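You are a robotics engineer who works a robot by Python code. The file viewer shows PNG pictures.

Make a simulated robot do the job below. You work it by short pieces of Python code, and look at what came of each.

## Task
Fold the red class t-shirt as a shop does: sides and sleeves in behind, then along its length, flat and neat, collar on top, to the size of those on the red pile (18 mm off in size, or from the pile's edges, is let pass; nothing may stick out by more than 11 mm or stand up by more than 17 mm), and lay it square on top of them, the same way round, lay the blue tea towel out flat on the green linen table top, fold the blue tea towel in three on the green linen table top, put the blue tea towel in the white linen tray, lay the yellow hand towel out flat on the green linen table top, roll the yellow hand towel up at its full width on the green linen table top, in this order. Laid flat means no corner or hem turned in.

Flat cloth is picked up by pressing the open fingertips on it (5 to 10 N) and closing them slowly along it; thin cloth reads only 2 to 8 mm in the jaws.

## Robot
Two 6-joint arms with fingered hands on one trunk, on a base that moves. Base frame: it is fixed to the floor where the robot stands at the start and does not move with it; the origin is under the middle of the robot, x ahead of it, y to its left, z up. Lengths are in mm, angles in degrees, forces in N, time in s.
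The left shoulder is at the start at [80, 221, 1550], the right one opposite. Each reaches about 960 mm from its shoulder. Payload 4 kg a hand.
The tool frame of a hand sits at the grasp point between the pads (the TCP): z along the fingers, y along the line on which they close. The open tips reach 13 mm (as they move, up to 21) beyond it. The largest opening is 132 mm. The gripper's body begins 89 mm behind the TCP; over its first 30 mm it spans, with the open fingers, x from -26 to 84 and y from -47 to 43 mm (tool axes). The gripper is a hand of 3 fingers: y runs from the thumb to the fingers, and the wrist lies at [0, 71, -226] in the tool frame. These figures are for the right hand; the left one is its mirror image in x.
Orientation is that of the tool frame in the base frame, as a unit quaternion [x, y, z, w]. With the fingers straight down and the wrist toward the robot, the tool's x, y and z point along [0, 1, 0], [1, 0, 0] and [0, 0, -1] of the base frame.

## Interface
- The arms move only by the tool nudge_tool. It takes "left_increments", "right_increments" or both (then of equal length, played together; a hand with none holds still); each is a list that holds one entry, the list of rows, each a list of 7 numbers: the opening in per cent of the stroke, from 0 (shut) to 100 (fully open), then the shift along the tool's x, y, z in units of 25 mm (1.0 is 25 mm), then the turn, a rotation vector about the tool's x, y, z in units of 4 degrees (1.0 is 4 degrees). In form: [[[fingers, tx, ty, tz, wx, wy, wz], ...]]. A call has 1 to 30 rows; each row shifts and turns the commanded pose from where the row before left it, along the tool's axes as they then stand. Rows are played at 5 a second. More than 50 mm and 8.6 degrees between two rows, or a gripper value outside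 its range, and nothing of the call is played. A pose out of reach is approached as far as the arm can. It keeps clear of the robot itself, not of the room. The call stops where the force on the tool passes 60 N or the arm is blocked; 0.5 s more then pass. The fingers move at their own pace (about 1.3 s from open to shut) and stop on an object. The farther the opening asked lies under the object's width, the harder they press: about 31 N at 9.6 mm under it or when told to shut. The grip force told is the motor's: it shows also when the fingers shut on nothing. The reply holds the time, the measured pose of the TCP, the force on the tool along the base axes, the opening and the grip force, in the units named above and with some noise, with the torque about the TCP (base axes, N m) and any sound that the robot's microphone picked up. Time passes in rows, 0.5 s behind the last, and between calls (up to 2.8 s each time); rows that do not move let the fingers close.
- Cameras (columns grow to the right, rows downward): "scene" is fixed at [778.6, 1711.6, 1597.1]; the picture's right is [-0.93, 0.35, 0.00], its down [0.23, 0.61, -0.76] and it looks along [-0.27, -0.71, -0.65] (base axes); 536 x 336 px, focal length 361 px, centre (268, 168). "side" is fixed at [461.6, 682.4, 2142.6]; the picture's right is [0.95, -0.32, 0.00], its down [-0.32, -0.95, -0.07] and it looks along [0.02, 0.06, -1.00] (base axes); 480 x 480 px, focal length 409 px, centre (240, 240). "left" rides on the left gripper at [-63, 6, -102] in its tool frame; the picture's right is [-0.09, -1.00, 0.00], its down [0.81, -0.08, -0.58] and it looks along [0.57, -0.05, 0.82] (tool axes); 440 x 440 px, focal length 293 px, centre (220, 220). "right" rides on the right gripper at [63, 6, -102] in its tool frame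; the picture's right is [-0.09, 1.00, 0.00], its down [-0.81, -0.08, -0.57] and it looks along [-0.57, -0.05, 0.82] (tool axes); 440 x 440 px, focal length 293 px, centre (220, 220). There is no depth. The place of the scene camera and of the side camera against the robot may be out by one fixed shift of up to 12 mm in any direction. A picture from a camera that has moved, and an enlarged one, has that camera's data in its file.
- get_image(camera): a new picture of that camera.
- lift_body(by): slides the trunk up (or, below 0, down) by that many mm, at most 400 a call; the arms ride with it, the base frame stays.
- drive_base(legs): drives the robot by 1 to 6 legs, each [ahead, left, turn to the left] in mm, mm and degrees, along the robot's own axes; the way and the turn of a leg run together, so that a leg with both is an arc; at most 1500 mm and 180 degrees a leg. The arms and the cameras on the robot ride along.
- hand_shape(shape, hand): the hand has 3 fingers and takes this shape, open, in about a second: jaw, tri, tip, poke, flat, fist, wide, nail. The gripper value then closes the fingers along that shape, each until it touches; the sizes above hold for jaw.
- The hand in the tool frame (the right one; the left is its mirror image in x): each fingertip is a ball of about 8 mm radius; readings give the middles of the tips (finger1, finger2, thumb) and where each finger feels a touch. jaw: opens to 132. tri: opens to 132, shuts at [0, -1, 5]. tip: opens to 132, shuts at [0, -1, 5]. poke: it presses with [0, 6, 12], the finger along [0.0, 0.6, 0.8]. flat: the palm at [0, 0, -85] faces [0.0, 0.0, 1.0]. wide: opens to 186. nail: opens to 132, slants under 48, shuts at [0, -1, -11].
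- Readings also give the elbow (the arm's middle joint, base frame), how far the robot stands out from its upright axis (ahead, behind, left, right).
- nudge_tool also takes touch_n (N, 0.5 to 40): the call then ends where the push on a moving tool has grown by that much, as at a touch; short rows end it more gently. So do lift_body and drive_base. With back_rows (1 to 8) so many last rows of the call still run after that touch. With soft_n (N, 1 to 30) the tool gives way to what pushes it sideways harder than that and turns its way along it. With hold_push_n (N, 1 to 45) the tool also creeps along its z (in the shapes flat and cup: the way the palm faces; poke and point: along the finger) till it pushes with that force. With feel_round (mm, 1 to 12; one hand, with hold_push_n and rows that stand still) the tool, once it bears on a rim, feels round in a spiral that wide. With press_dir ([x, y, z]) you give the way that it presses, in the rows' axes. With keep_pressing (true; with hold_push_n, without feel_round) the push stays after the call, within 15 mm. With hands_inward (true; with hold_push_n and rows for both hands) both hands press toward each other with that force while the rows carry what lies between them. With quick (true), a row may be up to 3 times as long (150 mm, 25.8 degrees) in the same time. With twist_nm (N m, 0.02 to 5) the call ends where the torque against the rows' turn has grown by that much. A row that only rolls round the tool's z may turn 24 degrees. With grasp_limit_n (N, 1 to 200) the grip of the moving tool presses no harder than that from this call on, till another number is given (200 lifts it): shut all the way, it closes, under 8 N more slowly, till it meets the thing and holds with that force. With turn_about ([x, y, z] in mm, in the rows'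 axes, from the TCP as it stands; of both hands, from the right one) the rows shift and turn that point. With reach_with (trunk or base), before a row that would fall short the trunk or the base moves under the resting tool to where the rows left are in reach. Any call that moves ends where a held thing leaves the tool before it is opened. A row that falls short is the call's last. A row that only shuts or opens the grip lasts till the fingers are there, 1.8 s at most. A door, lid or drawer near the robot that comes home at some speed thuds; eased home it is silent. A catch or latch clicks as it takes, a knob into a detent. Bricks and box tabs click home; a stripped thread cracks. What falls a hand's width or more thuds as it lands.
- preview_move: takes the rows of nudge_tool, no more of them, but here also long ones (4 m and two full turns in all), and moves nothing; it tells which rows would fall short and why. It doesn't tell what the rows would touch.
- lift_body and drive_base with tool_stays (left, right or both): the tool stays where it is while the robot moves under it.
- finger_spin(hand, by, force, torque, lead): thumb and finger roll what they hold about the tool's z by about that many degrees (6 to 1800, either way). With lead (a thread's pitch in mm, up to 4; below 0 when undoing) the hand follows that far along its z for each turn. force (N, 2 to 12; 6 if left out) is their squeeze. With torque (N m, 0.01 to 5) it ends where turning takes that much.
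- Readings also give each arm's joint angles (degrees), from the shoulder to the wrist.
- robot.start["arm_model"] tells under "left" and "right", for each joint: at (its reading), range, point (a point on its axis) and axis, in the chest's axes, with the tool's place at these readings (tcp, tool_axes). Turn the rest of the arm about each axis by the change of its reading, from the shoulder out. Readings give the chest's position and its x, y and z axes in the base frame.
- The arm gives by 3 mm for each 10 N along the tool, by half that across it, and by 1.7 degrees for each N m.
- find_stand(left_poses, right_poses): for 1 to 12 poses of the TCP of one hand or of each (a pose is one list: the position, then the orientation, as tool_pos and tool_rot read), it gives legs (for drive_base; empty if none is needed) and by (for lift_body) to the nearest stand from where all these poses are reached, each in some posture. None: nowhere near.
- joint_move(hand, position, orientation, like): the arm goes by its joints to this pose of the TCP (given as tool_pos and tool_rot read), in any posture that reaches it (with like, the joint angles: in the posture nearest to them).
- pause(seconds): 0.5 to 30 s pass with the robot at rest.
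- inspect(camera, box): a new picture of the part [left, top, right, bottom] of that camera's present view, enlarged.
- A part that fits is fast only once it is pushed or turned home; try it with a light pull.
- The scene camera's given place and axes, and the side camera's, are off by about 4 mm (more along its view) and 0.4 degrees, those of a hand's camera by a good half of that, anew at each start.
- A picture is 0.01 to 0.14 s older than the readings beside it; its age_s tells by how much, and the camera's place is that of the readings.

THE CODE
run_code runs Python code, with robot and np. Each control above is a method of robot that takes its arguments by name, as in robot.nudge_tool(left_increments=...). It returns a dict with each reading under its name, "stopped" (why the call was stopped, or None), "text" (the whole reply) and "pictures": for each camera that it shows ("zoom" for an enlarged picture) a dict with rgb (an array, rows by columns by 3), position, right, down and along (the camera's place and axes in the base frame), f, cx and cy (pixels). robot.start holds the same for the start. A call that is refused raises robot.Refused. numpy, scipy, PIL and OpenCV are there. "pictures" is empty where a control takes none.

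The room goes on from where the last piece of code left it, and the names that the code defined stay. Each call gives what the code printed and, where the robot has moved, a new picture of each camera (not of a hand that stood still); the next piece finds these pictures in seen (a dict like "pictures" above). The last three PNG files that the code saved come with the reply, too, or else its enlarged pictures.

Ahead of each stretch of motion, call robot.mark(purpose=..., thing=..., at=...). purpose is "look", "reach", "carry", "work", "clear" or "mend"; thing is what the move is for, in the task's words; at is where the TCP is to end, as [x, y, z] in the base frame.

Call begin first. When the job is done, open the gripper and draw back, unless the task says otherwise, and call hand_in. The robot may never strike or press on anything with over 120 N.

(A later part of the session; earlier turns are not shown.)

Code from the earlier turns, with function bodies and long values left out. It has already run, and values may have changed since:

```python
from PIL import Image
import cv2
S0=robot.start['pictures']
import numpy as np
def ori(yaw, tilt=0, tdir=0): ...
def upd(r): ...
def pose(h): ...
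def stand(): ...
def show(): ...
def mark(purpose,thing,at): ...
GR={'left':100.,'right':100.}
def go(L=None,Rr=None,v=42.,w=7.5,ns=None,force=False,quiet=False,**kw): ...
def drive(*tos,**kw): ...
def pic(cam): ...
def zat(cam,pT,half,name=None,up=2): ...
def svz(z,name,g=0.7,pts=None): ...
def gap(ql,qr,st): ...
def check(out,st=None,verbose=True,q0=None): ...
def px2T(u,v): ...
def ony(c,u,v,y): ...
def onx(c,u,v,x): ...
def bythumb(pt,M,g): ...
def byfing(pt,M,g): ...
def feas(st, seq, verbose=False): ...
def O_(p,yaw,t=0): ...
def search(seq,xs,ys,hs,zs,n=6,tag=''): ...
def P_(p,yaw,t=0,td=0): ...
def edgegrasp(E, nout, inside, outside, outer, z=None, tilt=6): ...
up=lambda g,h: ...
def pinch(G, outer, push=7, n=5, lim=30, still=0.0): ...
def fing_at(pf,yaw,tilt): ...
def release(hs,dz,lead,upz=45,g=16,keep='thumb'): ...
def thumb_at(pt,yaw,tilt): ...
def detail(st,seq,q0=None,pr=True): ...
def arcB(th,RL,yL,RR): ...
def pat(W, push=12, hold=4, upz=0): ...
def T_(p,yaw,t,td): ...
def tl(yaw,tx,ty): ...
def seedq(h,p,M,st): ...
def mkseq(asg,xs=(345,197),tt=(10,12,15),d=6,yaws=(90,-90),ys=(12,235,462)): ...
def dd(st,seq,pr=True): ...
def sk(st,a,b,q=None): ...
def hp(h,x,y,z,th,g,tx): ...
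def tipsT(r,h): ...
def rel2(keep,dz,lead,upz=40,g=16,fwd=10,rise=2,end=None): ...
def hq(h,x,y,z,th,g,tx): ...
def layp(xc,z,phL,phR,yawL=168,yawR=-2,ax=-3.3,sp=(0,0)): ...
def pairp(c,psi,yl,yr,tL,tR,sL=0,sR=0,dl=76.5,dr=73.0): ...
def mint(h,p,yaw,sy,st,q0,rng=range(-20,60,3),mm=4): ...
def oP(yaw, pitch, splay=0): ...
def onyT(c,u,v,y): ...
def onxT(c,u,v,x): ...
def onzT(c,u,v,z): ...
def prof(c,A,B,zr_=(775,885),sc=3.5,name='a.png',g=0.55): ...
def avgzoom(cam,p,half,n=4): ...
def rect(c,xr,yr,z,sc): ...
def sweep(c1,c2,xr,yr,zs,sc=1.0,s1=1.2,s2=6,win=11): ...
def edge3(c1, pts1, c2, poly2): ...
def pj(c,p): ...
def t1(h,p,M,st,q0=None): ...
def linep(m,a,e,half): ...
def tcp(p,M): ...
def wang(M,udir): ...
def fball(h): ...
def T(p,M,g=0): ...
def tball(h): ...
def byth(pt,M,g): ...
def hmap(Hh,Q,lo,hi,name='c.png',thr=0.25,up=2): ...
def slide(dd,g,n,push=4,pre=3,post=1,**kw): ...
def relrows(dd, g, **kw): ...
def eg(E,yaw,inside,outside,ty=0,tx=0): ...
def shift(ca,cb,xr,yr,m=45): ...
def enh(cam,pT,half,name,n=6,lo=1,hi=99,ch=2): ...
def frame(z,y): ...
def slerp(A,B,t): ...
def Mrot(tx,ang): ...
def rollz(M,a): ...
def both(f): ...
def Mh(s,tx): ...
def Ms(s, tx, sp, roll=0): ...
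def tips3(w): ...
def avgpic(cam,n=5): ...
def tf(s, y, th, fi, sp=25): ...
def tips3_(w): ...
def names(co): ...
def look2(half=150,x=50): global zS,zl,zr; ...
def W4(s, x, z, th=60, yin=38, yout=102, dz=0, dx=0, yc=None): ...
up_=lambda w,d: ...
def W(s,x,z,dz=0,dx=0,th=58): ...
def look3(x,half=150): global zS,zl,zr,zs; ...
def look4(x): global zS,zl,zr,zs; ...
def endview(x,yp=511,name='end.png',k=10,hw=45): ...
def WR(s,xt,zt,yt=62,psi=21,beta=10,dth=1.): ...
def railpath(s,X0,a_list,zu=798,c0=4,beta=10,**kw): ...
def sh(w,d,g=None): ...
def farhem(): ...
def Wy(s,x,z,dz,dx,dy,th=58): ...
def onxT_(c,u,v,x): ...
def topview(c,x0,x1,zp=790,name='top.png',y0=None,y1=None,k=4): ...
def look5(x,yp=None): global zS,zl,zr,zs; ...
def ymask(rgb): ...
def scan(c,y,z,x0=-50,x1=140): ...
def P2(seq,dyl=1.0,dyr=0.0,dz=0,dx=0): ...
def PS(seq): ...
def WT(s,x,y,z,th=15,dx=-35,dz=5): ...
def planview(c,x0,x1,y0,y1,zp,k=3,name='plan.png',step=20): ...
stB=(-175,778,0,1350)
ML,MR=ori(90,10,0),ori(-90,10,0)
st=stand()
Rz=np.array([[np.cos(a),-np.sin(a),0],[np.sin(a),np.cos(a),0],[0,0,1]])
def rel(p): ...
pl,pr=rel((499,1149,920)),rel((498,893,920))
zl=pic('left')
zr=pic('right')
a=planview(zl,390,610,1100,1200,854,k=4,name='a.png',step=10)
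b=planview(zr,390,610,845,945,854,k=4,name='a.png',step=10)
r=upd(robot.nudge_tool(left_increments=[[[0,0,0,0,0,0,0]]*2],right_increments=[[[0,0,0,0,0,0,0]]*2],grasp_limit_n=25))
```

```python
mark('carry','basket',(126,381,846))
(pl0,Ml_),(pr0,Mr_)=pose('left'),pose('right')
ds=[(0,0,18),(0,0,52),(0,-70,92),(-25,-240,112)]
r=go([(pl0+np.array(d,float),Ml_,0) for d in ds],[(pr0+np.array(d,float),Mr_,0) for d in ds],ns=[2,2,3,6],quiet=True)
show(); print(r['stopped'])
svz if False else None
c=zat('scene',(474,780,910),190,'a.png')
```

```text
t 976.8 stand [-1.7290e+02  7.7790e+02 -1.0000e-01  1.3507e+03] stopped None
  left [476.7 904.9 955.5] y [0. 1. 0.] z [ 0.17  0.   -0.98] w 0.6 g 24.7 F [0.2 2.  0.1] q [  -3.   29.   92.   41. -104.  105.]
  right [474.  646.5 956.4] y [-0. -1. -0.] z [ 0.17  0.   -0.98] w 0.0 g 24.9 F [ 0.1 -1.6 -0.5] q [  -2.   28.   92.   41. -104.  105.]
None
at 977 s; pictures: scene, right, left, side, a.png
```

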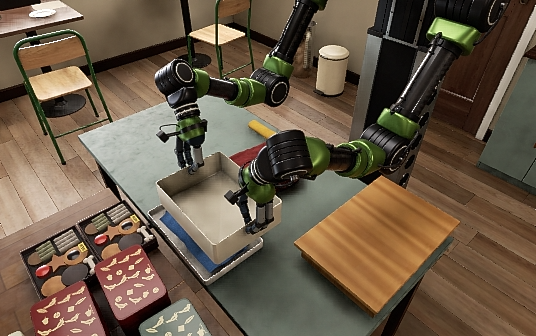

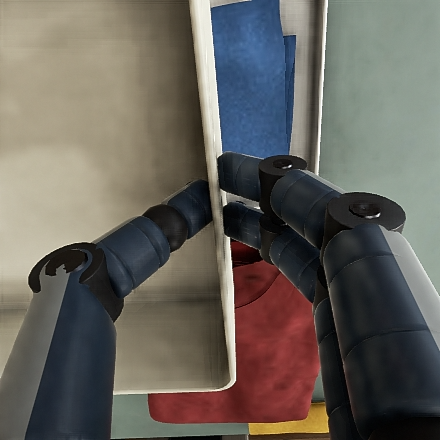

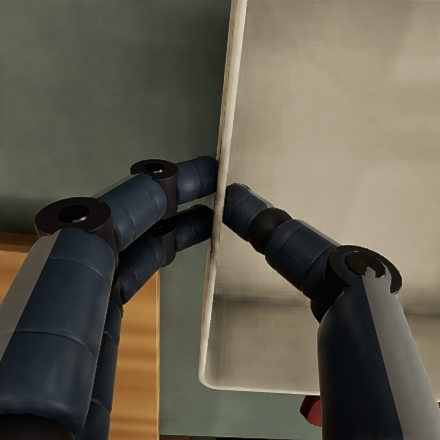

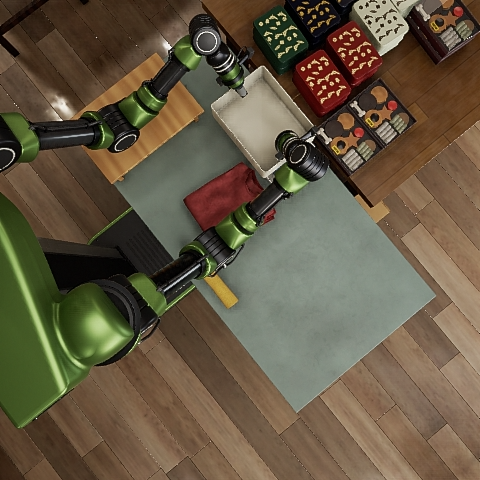

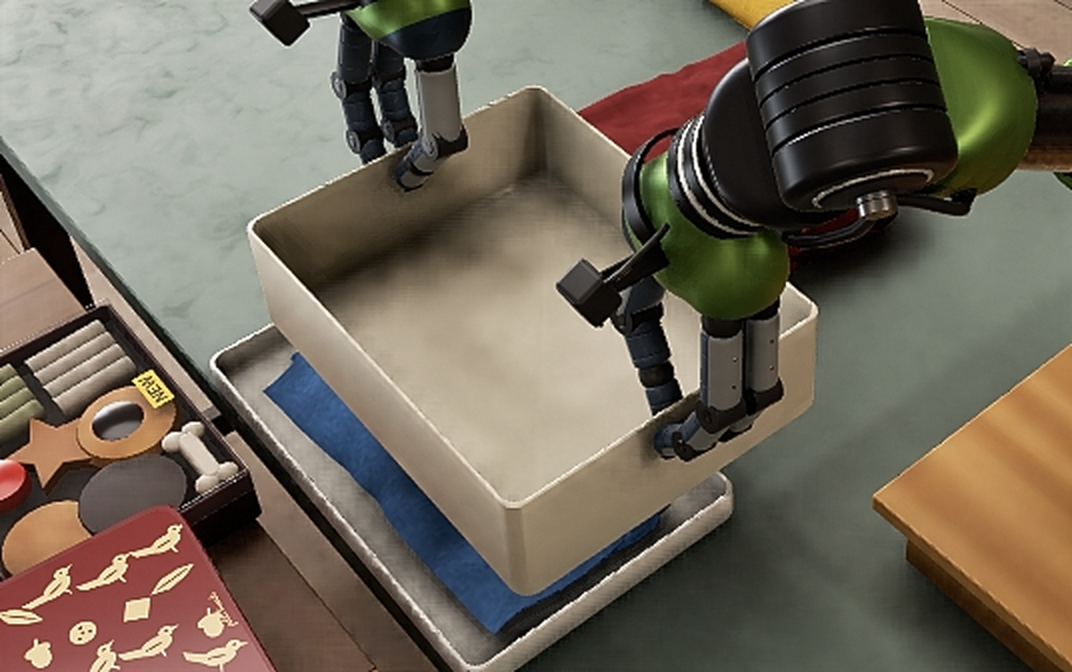

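```python
st=stand(); cen=(pose('left')[0]+pose('right')[0])/2
a=np.radians(st[2]); d=cen[:2]-np.array(st[:2]); d=np.array([d[0]*np.cos(a)+d[1]*np.sin(a),-d[0]*np.sin(a)+d[1]*np.cos(a)])
dl=pose('left')[0]-pose('right')[0]; yaw0=np.degrees(np.arctan2(-dl[0],dl[1]))
hd=st[2]+3.1-yaw0; b=np.radians(hd)
tgt=np.array([131.5,252.3])-np.array([d[0]*np.cos(b)-d[1]*np.sin(b),d[0]*np.sin(b)+d[1]*np.cos(b)])
print(d,yaw0,tgt,hd)
r=drive((tgt[0],tgt[1],hd)); print(r['stopped'])
```

```text
[648.22627898  -1.11186562] -0.6044620739935546 [-515.51388174  212.65681859] 3.604462073993557
t 981.0 stand [-521.6  207.1    3.6 1351.5] stopped None
  left [124.1 366.2 956.1] y [-0.06  1.    0.  ] z [ 0.18  0.01 -0.98] w 0.5 g 25.0 F [ 0.2  2.8 -0.6] q [  -3.   29.   92.   41. -104.  105.]
  right [137.  110.5 956.1] y [ 0.06 -1.   -0.  ] z [ 0.18  0.01 -0.98] w 0.0 g 24.9 F [ 0.5 -2.3 -1.1] q [  -2.   28.   92.   41. -104.  105.]
None
at 981 s; pictures: scene, right, left, side
```

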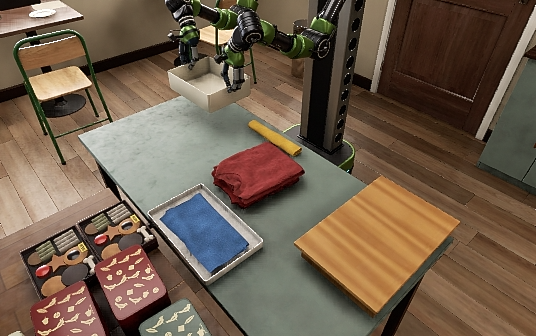

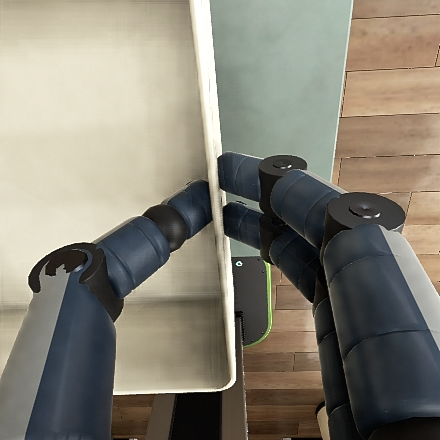

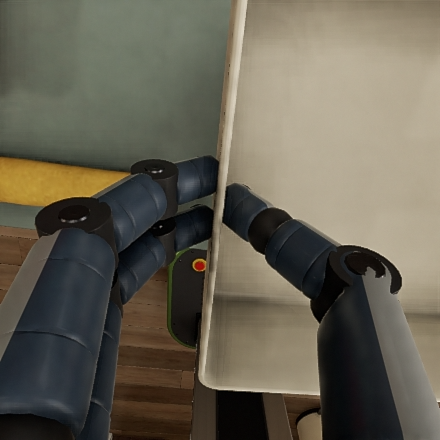

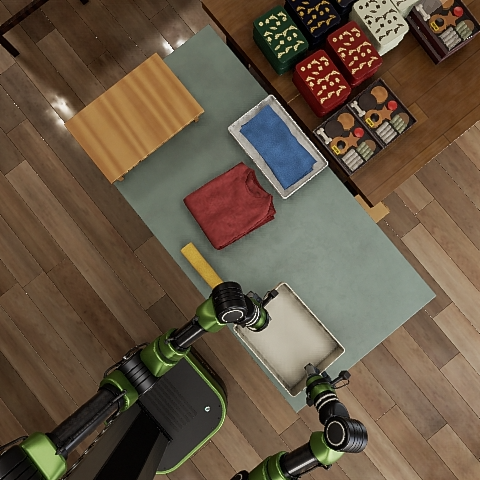

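```python
mark('carry','basket',(125.5,380,846))
(pl0,Ml_),(pr0,Mr_)=pose('left'),pose('right')
ds=[(1.5,14,-70),(1.5,14,-98)]
r=go([(pl0+np.array(d,float),Ml_,0) for d in ds],[(pr0+np.array(d,float),Mr_,0) for d in ds],ns=[3,2],quiet=True)
r=relrows({'left':[(0,0,-3)]*6,'right':[(0,0,-3)]*6},0,touch_n=4)
print(r['stopped'])
```

```text
t 984.4 stand [-521.6  207.     3.6 1351.7] stopped stopped in row 6 (left hand): the force on the tool changed by as much as was asked; the commanded pose now lies on the row's line, as far along as the tool got
  left [126.4 381.5 844.2] y [-0.05  1.    0.  ] z [ 0.17  0.01 -0.98] w 0.5 g 25.1 F [ 0.3  0.6 -0.1] q [ -1.  24.  79.  40. -92.  93.]
  right [138.6 125.4 842.2] y [ 0.06 -1.   -0.  ] z [ 0.18  0.01 -0.98] w 0.0 g 24.4 F [ 1.1 -0.3  0.5] q [ -3.  24.  80.  40. -90.  95.]
stopped in row 6 (left hand): the force on the tool changed by as much as was asked; the commanded pose now lies on the row's line, as far along as the tool got
at 984 s; pictures: scene, right, left, side
```

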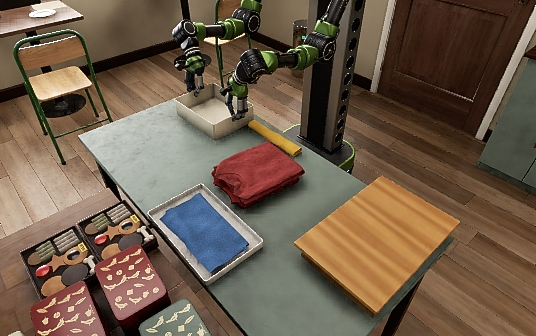

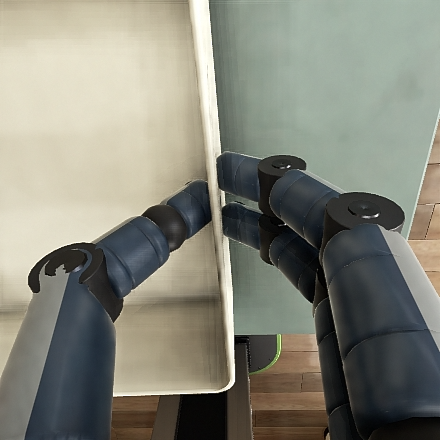

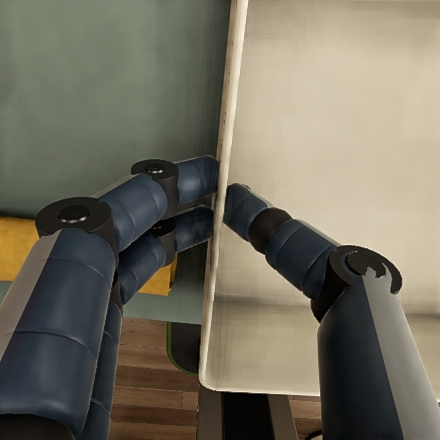

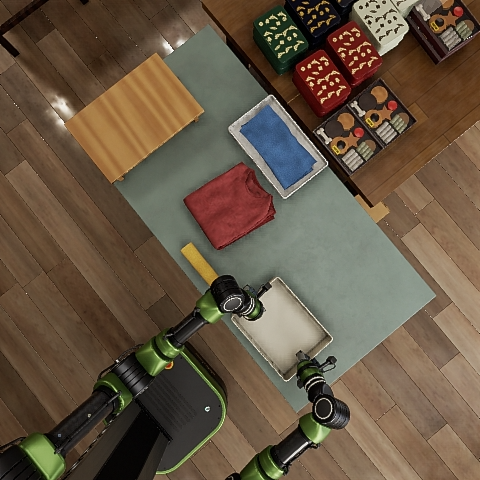

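```python
mark('clear','basket',(126,381,905))
(pl0,Ml_),(pr0,Mr_)=pose('left'),pose('right')
stT=(-174,715,0,1350)
st=stand(); a=np.radians(st[2]); Rz=np.array([[np.cos(a),-np.sin(a),0],[np.sin(a),np.cos(a),0],[0,0,1]])
def rel(p): return np.array([st[0],st[1],0])+Rz@(np.array(p,float)-[stT[0],stT[1],0])
pl,pr=rel((502,868,900)),rel((502,566,900))
up=np.array([0,0,1.])
r=go([(pl0,Ml_,22),(pl0+35*up,Ml_,24),(pl,Rz@ML,24)],[(pr0,Mr_,22),(pr0+35*up,Mr_,24),(pr,Rz@MR,24)],ns=[2,2,2],quiet=True)
show()
mark('reach','white linen tray',(502,868,900))
r=drive((stT[0],stT[1],0)); print(r['stopped'])
zl=pic('left'); zr=pic('right')
a_=planview(zl,390,610,820,920,804,k=4,name='a.png',step=10); b_=planview(zr,390,610,520,620,804,k=4,name='a.png',step=10)
Image.fromarray(np.hstack([a_,b_])).save('a.png')
```

```text
t 988.1 stand [-521.7  207.     3.6 1351.8] stopped None
  left [143.7 403.8 899.9] y [-0.06  1.   -0.  ] z [ 0.17  0.01 -0.98] w 31.9 g 0.1 F [ 0.5 -0.3 -0.4] q [  1.  29.  81.  41. -98.  96.]
  right [163.3  99.5 900.9] y [ 0.06 -1.    0.  ] z [ 0.17  0.01 -0.99] w 30.7 g 0.1 F [ 0.4 -0.4  0.2] q [ -0.  29.  81.  40. -98.  97.]
t 991.8 stand [-1.6290e+02  7.1380e+02 -5.0000e-01  1.3509e+03] stopped None
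  left [508.4 864.8 899.1] y [0. 1. 0.] z [ 0.18  0.   -0.98] w 31.9 g 0.0 F [-0.3  0.1  0.9] q [  1.  29.  81.  41. -98.  96.]
  right [507.5 561.7 900.3] y [-0. -1.  0.] z [ 0.17 -0.   -0.99] w 30.7 g 0.1 F [1.2 0.5 0. ] q [ -1.  29.  81.  40. -98.  97.]
None
at 992 s; pictures: scene, right, left, side, a.png
```

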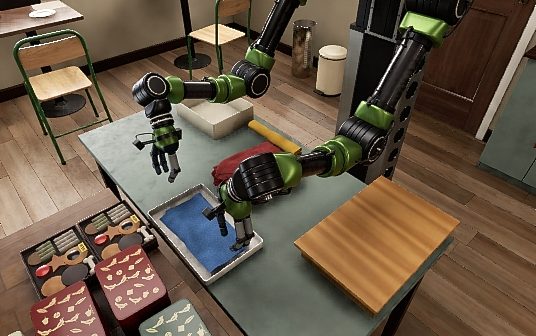

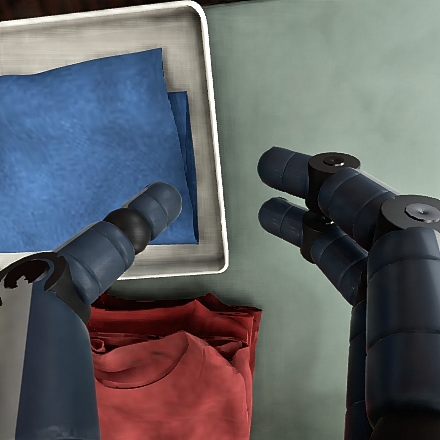

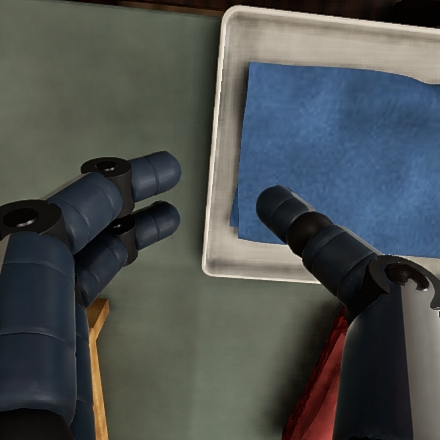

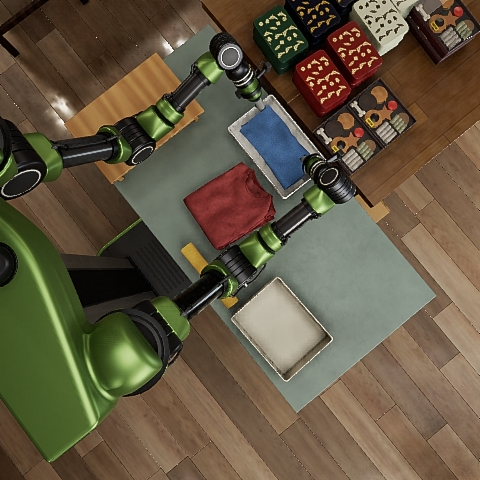

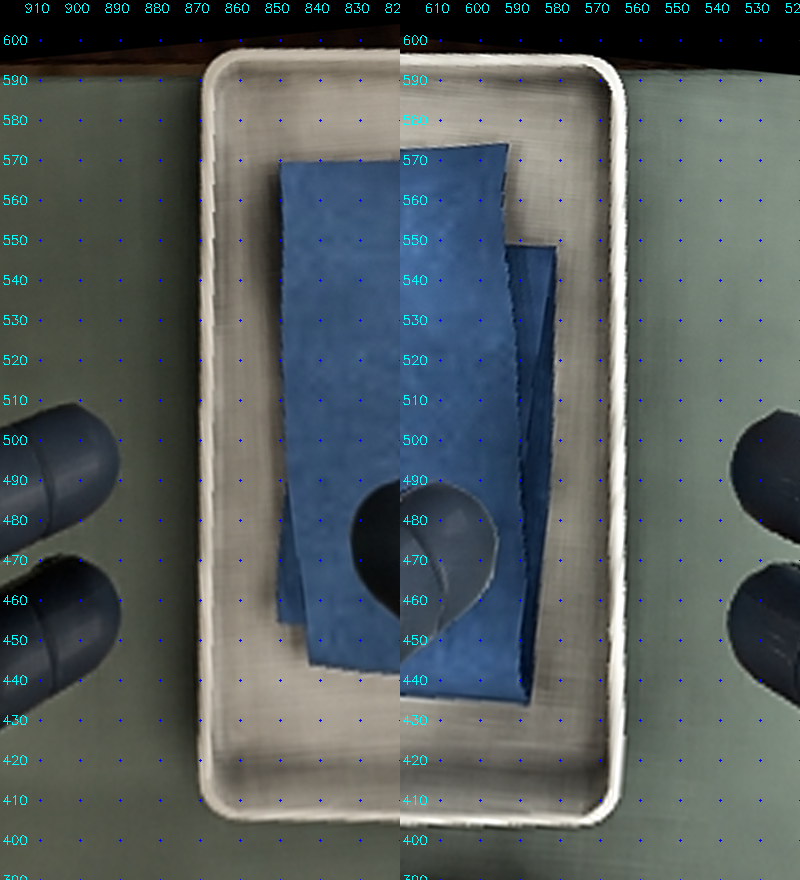

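```python
mark('reach','white linen tray',(501,870,800))
r=go([(np.array([501,870.5,840.]),ML,12),(np.array([501,870.5,818.]),ML,12)],[(np.array([501,562.7,840.]),MR,12),(np.array([501,562.7,818.]),MR,12)],v=22,quiet=True)
for h in ('left','right'): print(h,tipsT(r,h))
zl=pic('left'); zr=pic('right')
a_=planview(zl,440,560,820,920,804,k=5,name='a.png',step=10); b_=planview(zr,440,560,520,620,804,k=5,name='a.png',step=10)
Image.fromarray(np.hstack([a_,b_])).save('a.png')
```

```text
left [array([515.1, 885.4, 815.1]), array([491.1, 885.4, 810.4]), array([502.9, 855.2, 813.2])]
right [array([516.5, 546.8, 815.2]), array([491.9, 546.4, 811.6]), array([503.5, 578.3, 813.2])]
at 993 s; pictures: scene, right, left, side, a.png
```

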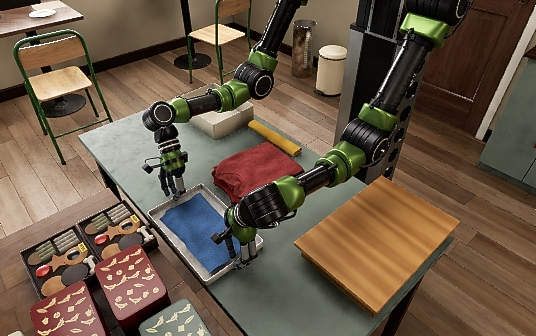

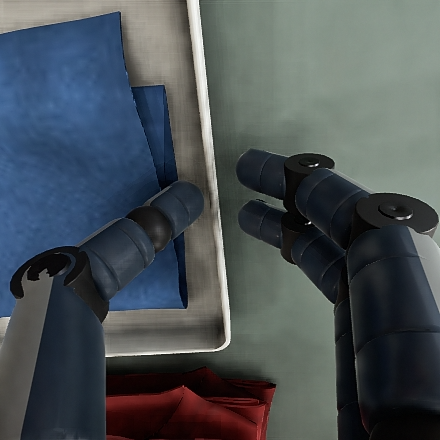

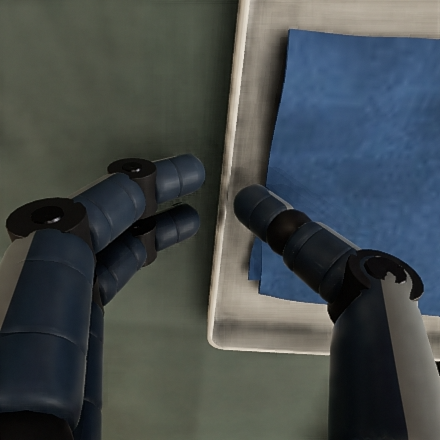

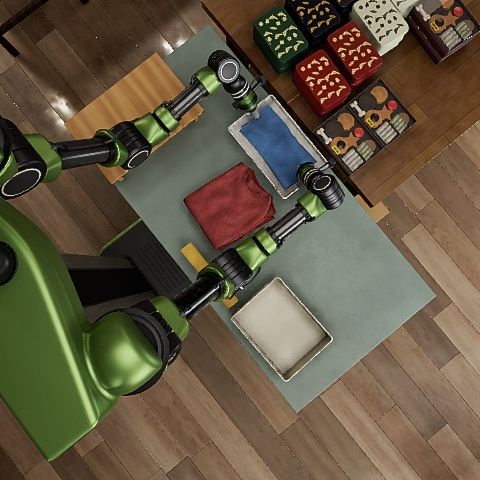

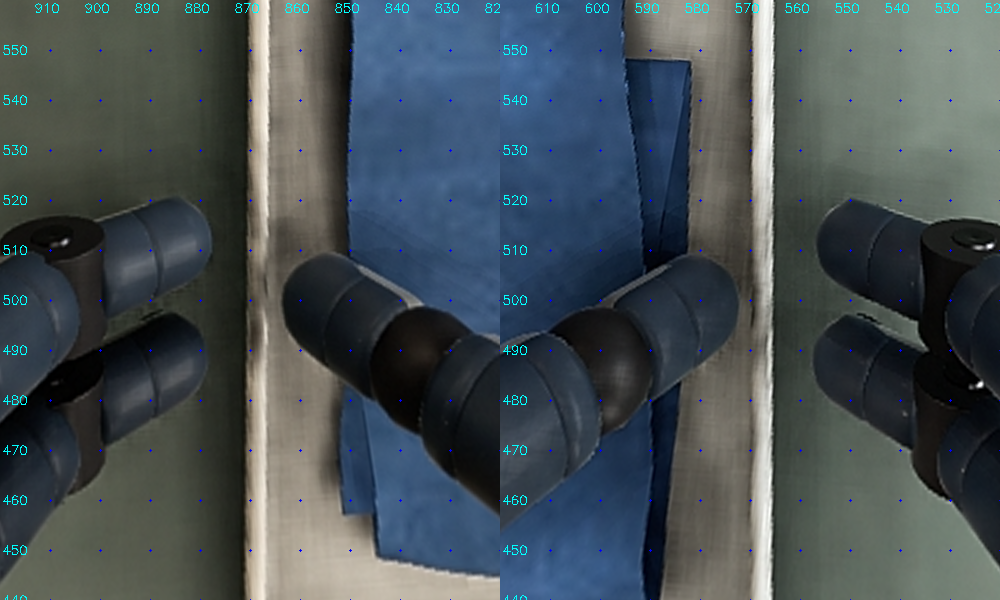

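```python
(pl0,Ml_),(pr0,Mr_)=pose('left'),pose('right'); print(pl0,pr0)
zl_=800.5
r=go([(np.array([501.5,pl0[1],zl_]),ML,12),(np.array([501.5,pl0[1]-2.3,zl_]),ML,0),(np.array([501.5,pl0[1]-2.3,zl_]),ML,0)],
     [(np.array([501.5,pr0[1],zl_]),MR,12),(np.array([501.5,pr0[1]+2.6,zl_]),MR,0),(np.array([501.5,pr0[1]+2.6,zl_]),MR,0)],ns=[3,2,2],quiet=True,grasp_limit_n=22)
show(); print(r['stopped'])
for h in ('left','right'): print(h,tipsT(r,h))
```

```text
[502.18330474 870.65893347 817.4       ] [503.14107893 561.96437138 817.6       ]
t 995.2 stand [-1.6290e+02  7.1390e+02 -5.0000e-01  1.3513e+03] stopped None
  left [502.4 870.4 802.1] y [-0.01  1.    0.  ] z [ 0.18  0.   -0.98] w 4.3 g 22.2 F [-0.3  2.7 -0.3] q [  1.  26.  70.  40. -87.  87.]
  right [500.4 563.4 800.3] y [ 0.01 -1.   -0.  ] z [ 0.17  0.   -0.99] w 4.7 g 21.8 F [-0.3 -3.1 -0.9] q [ -1.  26.  69.  40. -86.  87.]
None
left [array([515. , 874.8, 800.2]), array([491.5, 876.5, 794.6]), array([501.8, 860. , 799.7])]
right [array([513.4, 557. , 798.6]), array([489.1, 557.1, 792.9]), array([500.3, 572.1, 798.9])]
at 995 s; pictures: scene, right, left, side
```

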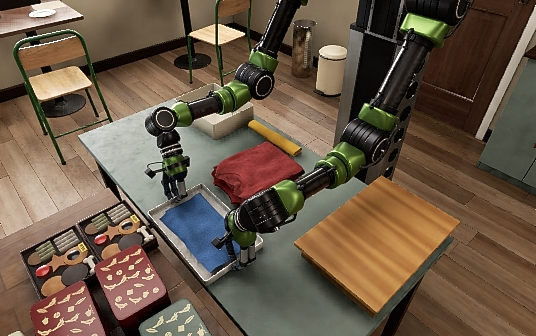

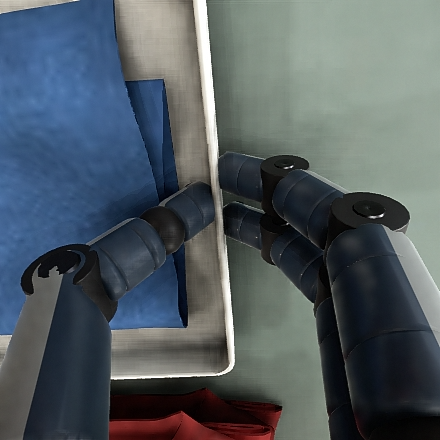

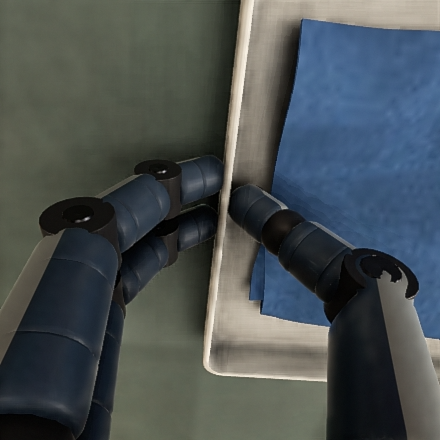

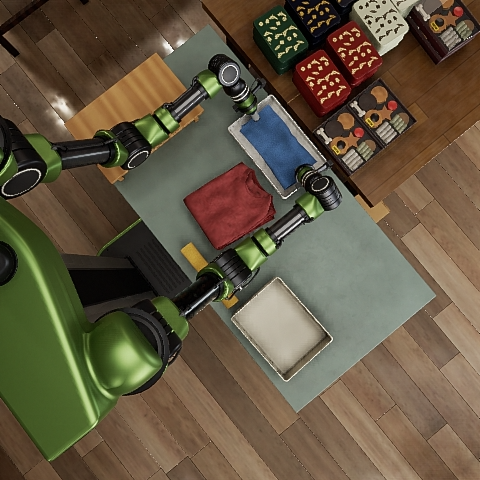

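```python
def Rzd(d):
    a=np.radians(d); return np.array([[np.cos(a),-np.sin(a),0],[np.sin(a),np.cos(a),0],[0,0,1]])
(pl0,Ml_),(pr0,Mr_)=pose('left'),pose('right'); cen0=(pl0+pr0)/2; dl=pl0-pr0; yaw0=np.degrees(np.arctan2(-dl[0],dl[1]))
stH=(-245,388,0,1350); st=stand()
HC=np.array([385.3,221.7,0]); HY=-7.5
# poses at the first place, for the reach test
def both_at(c,yaw,dz):
    R_=Rzd(yaw-yaw0); c=np.array([c[0],c[1],cen0[2]+dz])
    return (c+R_@(pl0-cen0),R_@Ml_,0),(c+R_@(pr0-cen0),R_@Mr_,0)
for dz in (0,100): print(sk(stH,*both_at(HC,HY,dz))[:2])
cR=np.array([st[0],st[1],0])+Rzd(st[2])@(HC-[stH[0],stH[1],0]); print(yaw0,cR)
wp=[both_at(cen0,yaw0,12),both_at(cen0,yaw0,50),both_at(cen0+(cR-cen0)*[.1,.35,0],yaw0-1.5,88),both_at(cR,HY+st[2],100)]
mark('carry','white linen tray',(405,372,802))
r=go([w[0] for w in wp],[w[1] for w in wp],ns=[2,2,3,5],quiet=True)
show(); print(r['stopped'])
```

```text
([('l', 0, 36, [-16, 29, 64, 39, -79, 93]), ('r', 0, 19, [18, 20, 78, 41, -96, 80])], (207, 2, 2))
([('l', 0, 24, [-16, 31, 78, 38, -91, 103]), ('r', 0, 7, [18, 23, 91, 43, -108, 91])], (207, 2, 2))
-0.3770250118162096 [465.97158025 542.14916423   0.        ]
t 998.2 stand [-1.6290e+02  7.1390e+02 -5.0000e-01  1.3515e+03] stopped None
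  left [487.2 694.3 899.9] y [0.13 0.99 0.  ] z [ 0.17 -0.02 -0.98] w 4.6 g 21.9 F [ 0.4  2.1 -2.4] q [-16.  31.  78.  38. -91. 103.]
  right [444.8 391.6 898.9] y [-0.13 -0.99 -0.  ] z [ 0.18 -0.02 -0.98] w 4.4 g 21.9 F [-0.7 -2.4 -1.6] q [  19.   22.   92.   44. -107.   90.]
None
at 998 s; pictures: scene, right, left, side
```

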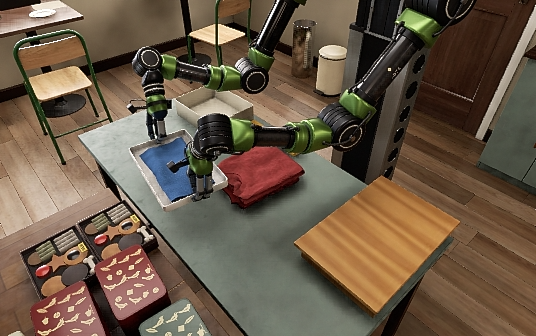

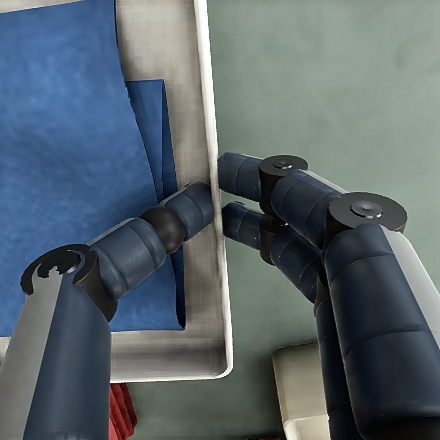

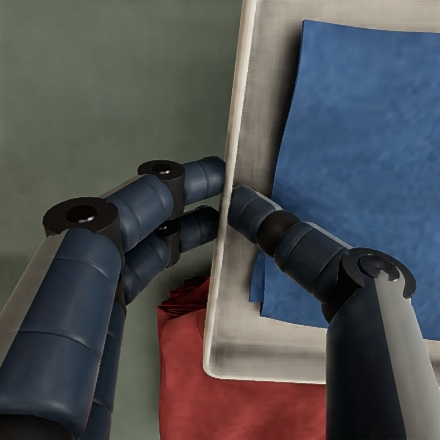

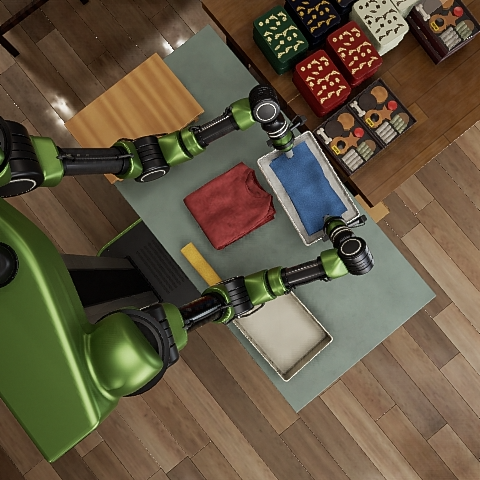

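```python
r=drive((stH[0],stH[1],0)); print(r['stopped'])
wp=[both_at(HC,HY,45),both_at(HC,HY,12)]
r=go([w[0] for w in wp],[w[1] for w in wp],ns=[3,3],quiet=True); show()
r=relrows({'left':[(0,0,-2.5)]*7,'right':[(0,0,-2.5)]*7},0,touch_n=4)
print([l for l in r['text'].split('\n') if 'elbow' in l])
```

```text
t 1020.5 stand [-2.4710e+02  3.9240e+02 -2.0000e-01  1.3513e+03] stopped None
  left [405.9 374.6 901.2] y [0.12 0.99 0.  ] z [ 0.17 -0.02 -0.98] w 3.8 g 21.7 F [ 0.6  3.2 -1.3] q [-16.  31.  78.  38. -91. 103.]
  right [362.2  71.1 898.3] y [-0.12 -0.99 -0.  ] z [ 0.18 -0.02 -0.98] w 3.9 g 21.8 F [-1.2 -3.6 -0.8] q [  19.   22.   92.   44. -108.   90.]
None
t 1022.4 stand [-2.4710e+02  3.9250e+02 -2.0000e-01  1.3518e+03] stopped None
  left [406.5 373.2 813.2] y [ 0.12  0.99 -0.  ] z [ 0.18 -0.02 -0.98] w 3.8 g 21.7 F [ 0.7  3.1 -1.5] q [-17.  29.  66.  38. -80.  95.]
  right [366.9  69.7 810.5] y [-0.12 -0.99 -0.  ] z [ 0.17 -0.02 -0.98] w 3.8 g 22.2 F [-0.1 -2.1 -1.3] q [ 19.  20.  80.  42. -98.  81.]
t 1024.5 stand [-2.4710e+02  3.9250e+02 -2.0000e-01  1.3517e+03] stopped stopped in row 7 (right hand): the force on the tool changed by as much as was asked; the commanded pose now lies on the row's line, as far along as the tool got
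  left [406.4 375.8 800.1] y [ 0.12  0.99 -0.  ] z [ 0.17 -0.02 -0.98] w 3.7 g 22.2 F [-0.6  1.2 -1.3] q [-17.  29.  64.  38. -78.  93.]
  right [367.1  69.8 800.4] y [-0.12 -0.99 -0.  ] z [ 0.17 -0.02 -0.98] w 3.8 g 22.3 F [-0.1 -0.2  0. ] q [ 19.  20.  78.  42. -96.  80.]
['left_elbow: [334.6, 710.6, 1043.0]', 'right_elbow: [438.8, 286.2, 1009.9]']
at 1024 s; pictures: scene, right, left, side
```

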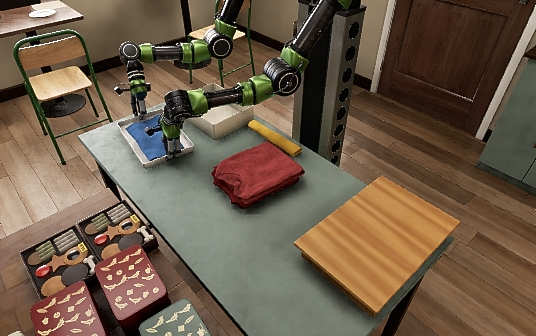

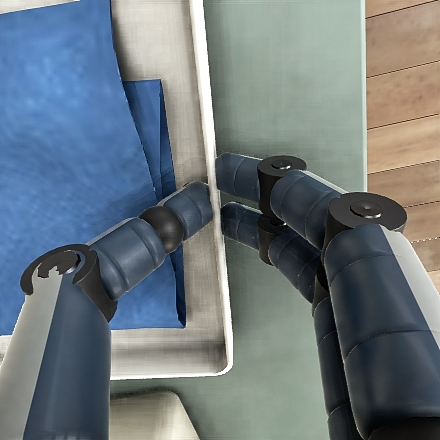

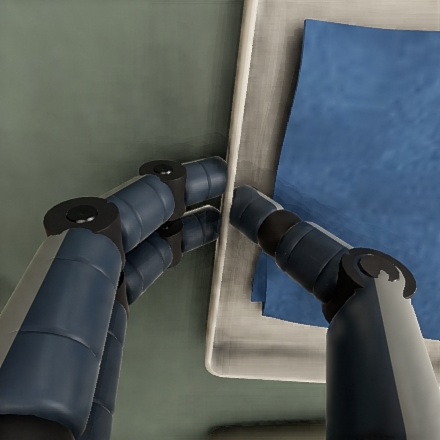

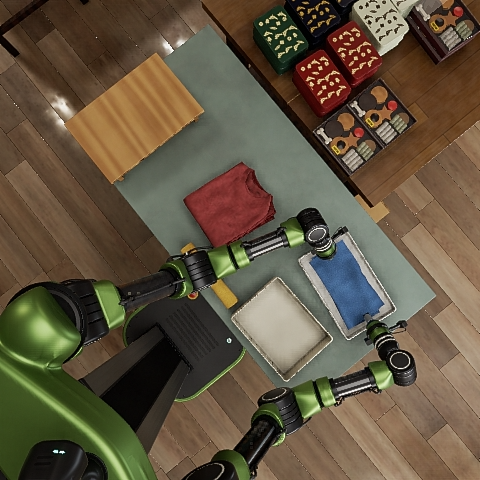

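```python
mark('clear','white linen tray',(385,385,915))
(pl0,Ml_),(pr0,Mr_)=pose('left'),pose('right'); out=(pl0-pr0); out[2]=0; out/=np.linalg.norm(out)
r=go([(pl0+2*out,Ml_,11),(pl0+2*out,Ml_,11),(pl0+2*out+30*up,Ml_,11),(pl0+12*out+[-20,0,115],Ml_,100)],
     [(pr0-2*out,Mr_,11),(pr0-2*out,Mr_,11),(pr0-2*out+30*up,Mr_,11),(pr0-12*out+[-0,0,115],Mr_,100)],ns=[2,1,3,4],quiet=True,grasp_limit_n=200)
show(); print(r['stopped'])
zl=pic('left'); zr=pic('right')
Image.fromarray(np.hstack([cv2.resize(z_['rgb'],None,fx=2,fy=2,interpolation=cv2.INTER_CUBIC) for z_ in (zl,zr)])).save('hands.png')
```

```text
t 1027.7 stand [-2.4710e+02  3.9250e+02 -2.0000e-01  1.3519e+03] stopped None
  left [386.7 387.1 916.4] y [ 0.12  0.99 -0.  ] z [ 0.17 -0.02 -0.98] w 130.9 g 0.1 F [-0.3  0.1 -1.4] q [-16.  28.  86.  38. -95. 105.]
  right [367.   58.5 914.5] y [-0.12 -0.99 -0.  ] z [ 0.17 -0.02 -0.98] w 131.6 g 0.1 F [0.6 0.4 0.2] q [  20.   24.   92.   45. -110.   91.]
None
at 1028 s; pictures: scene, right, left, side, hands.png
```

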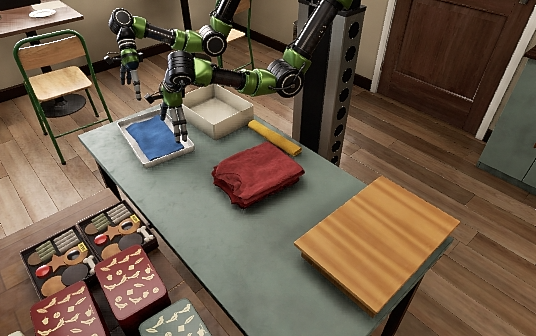

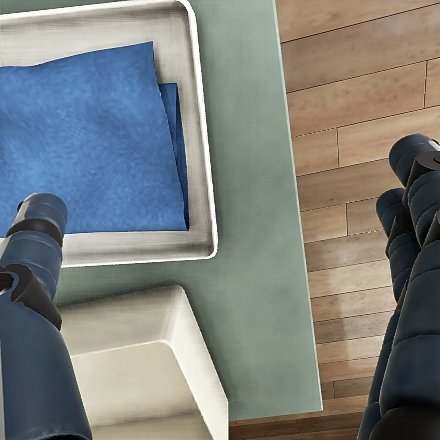

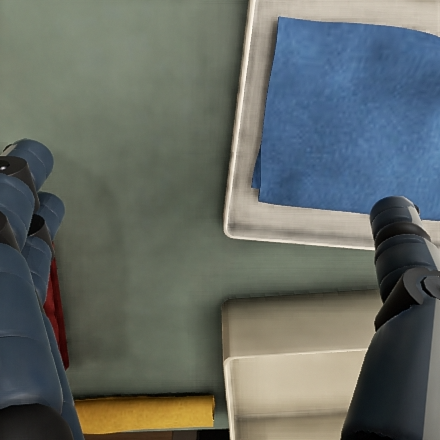

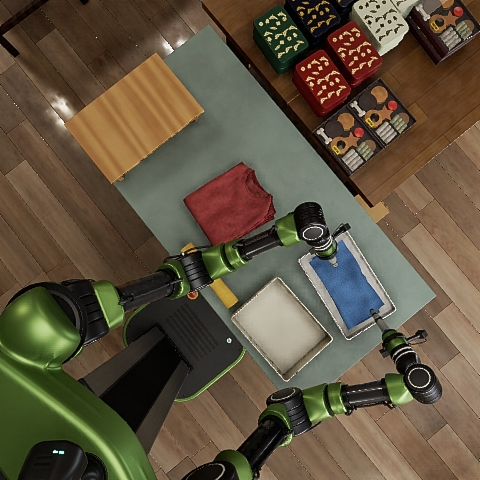

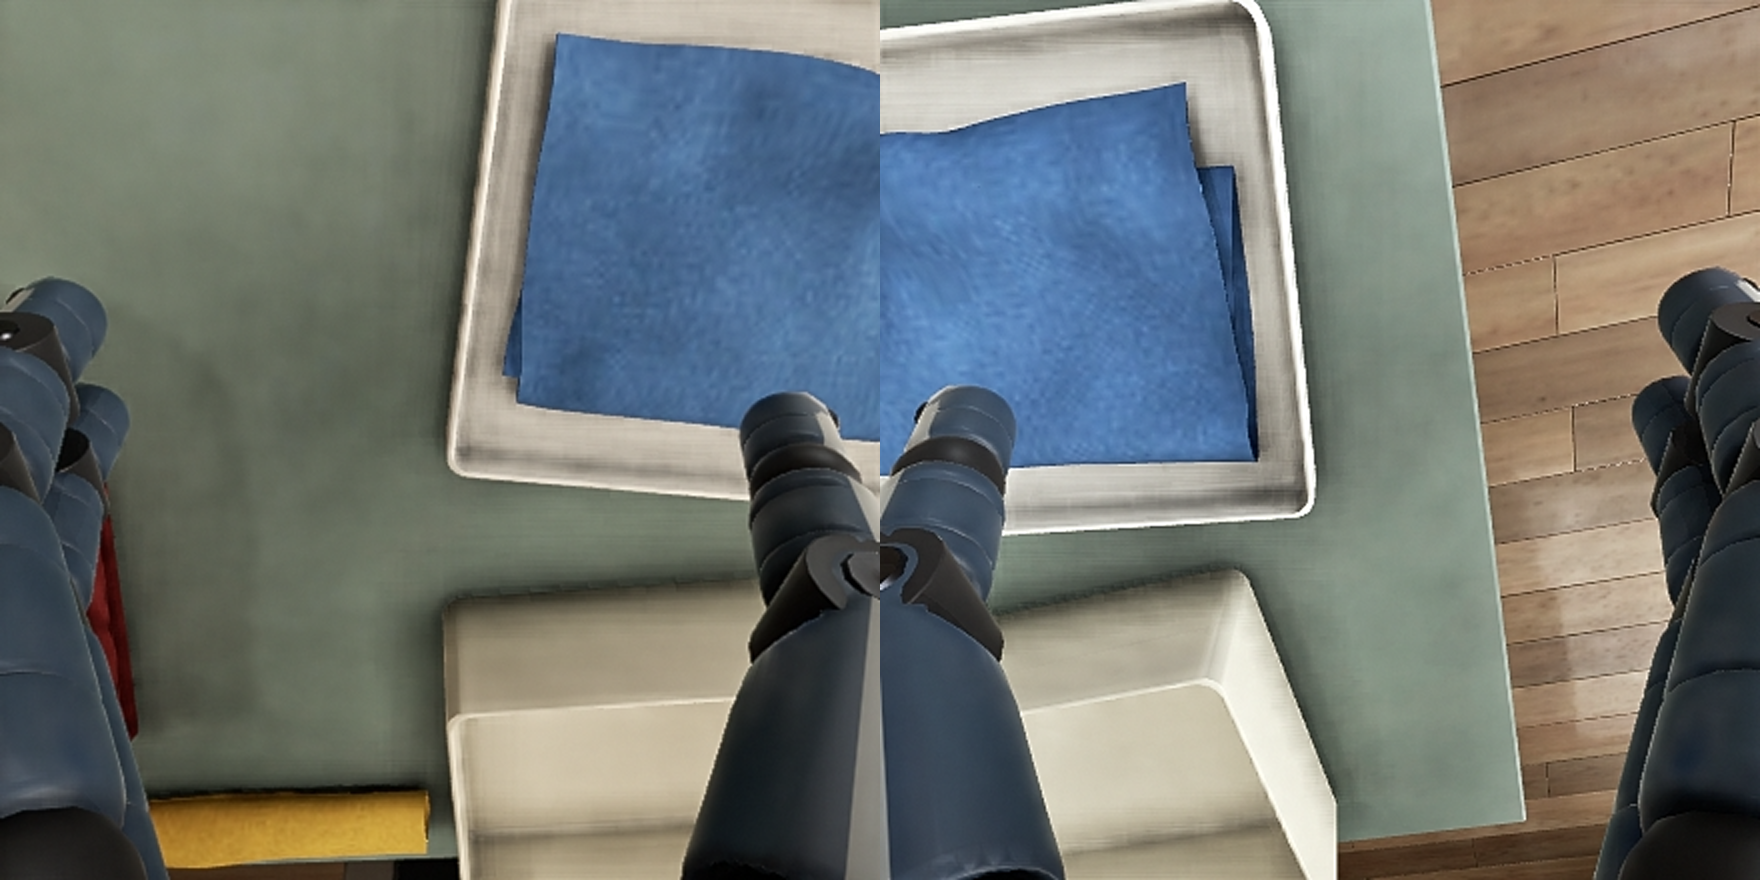

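```python
mark('clear','white linen tray',(-65,388,916))
r=drive((-700,394,-0.2)); print(r['stopped'])
now={c:pic(c) for c in ('scene','side')}
up2=lambda im,k: cv2.resize(im,None,fx=k,fy=k,interpolation=cv2.INTER_CUBIC)
Image.fromarray(np.hstack([up2(S0['side']['rgb'],1.9),up2(now['side']['rgb'],1.9)])).save('a.png')
Image.fromarray(np.hstack([up2(S0['scene']['rgb'],1.75),up2(now['scene']['rgb'],1.75)])).save('b.png')
```

```text
t 1030.2 stand [-6.841e+02  3.945e+02 -4.000e-01  1.352e+03] stopped None
  left [-57.7 387.8 916.9] y [ 0.12  0.99 -0.  ] z [ 0.18 -0.02 -0.98] w 131.5 g 0.0 F [0.3 0.5 0.4] q [-16.  28.  85.  38. -94. 105.]
  right [-79.9  57.6 916.4] y [-0.12 -0.99 -0.  ] z [ 0.18 -0.02 -0.98] w 131.6 g 0.0 F [ 0.1 -0.4  0.5] q [  20.   24.   91.   44. -110.   91.]
None
at 1030 s; pictures: scene, right, left, side, a.png, b.png
```

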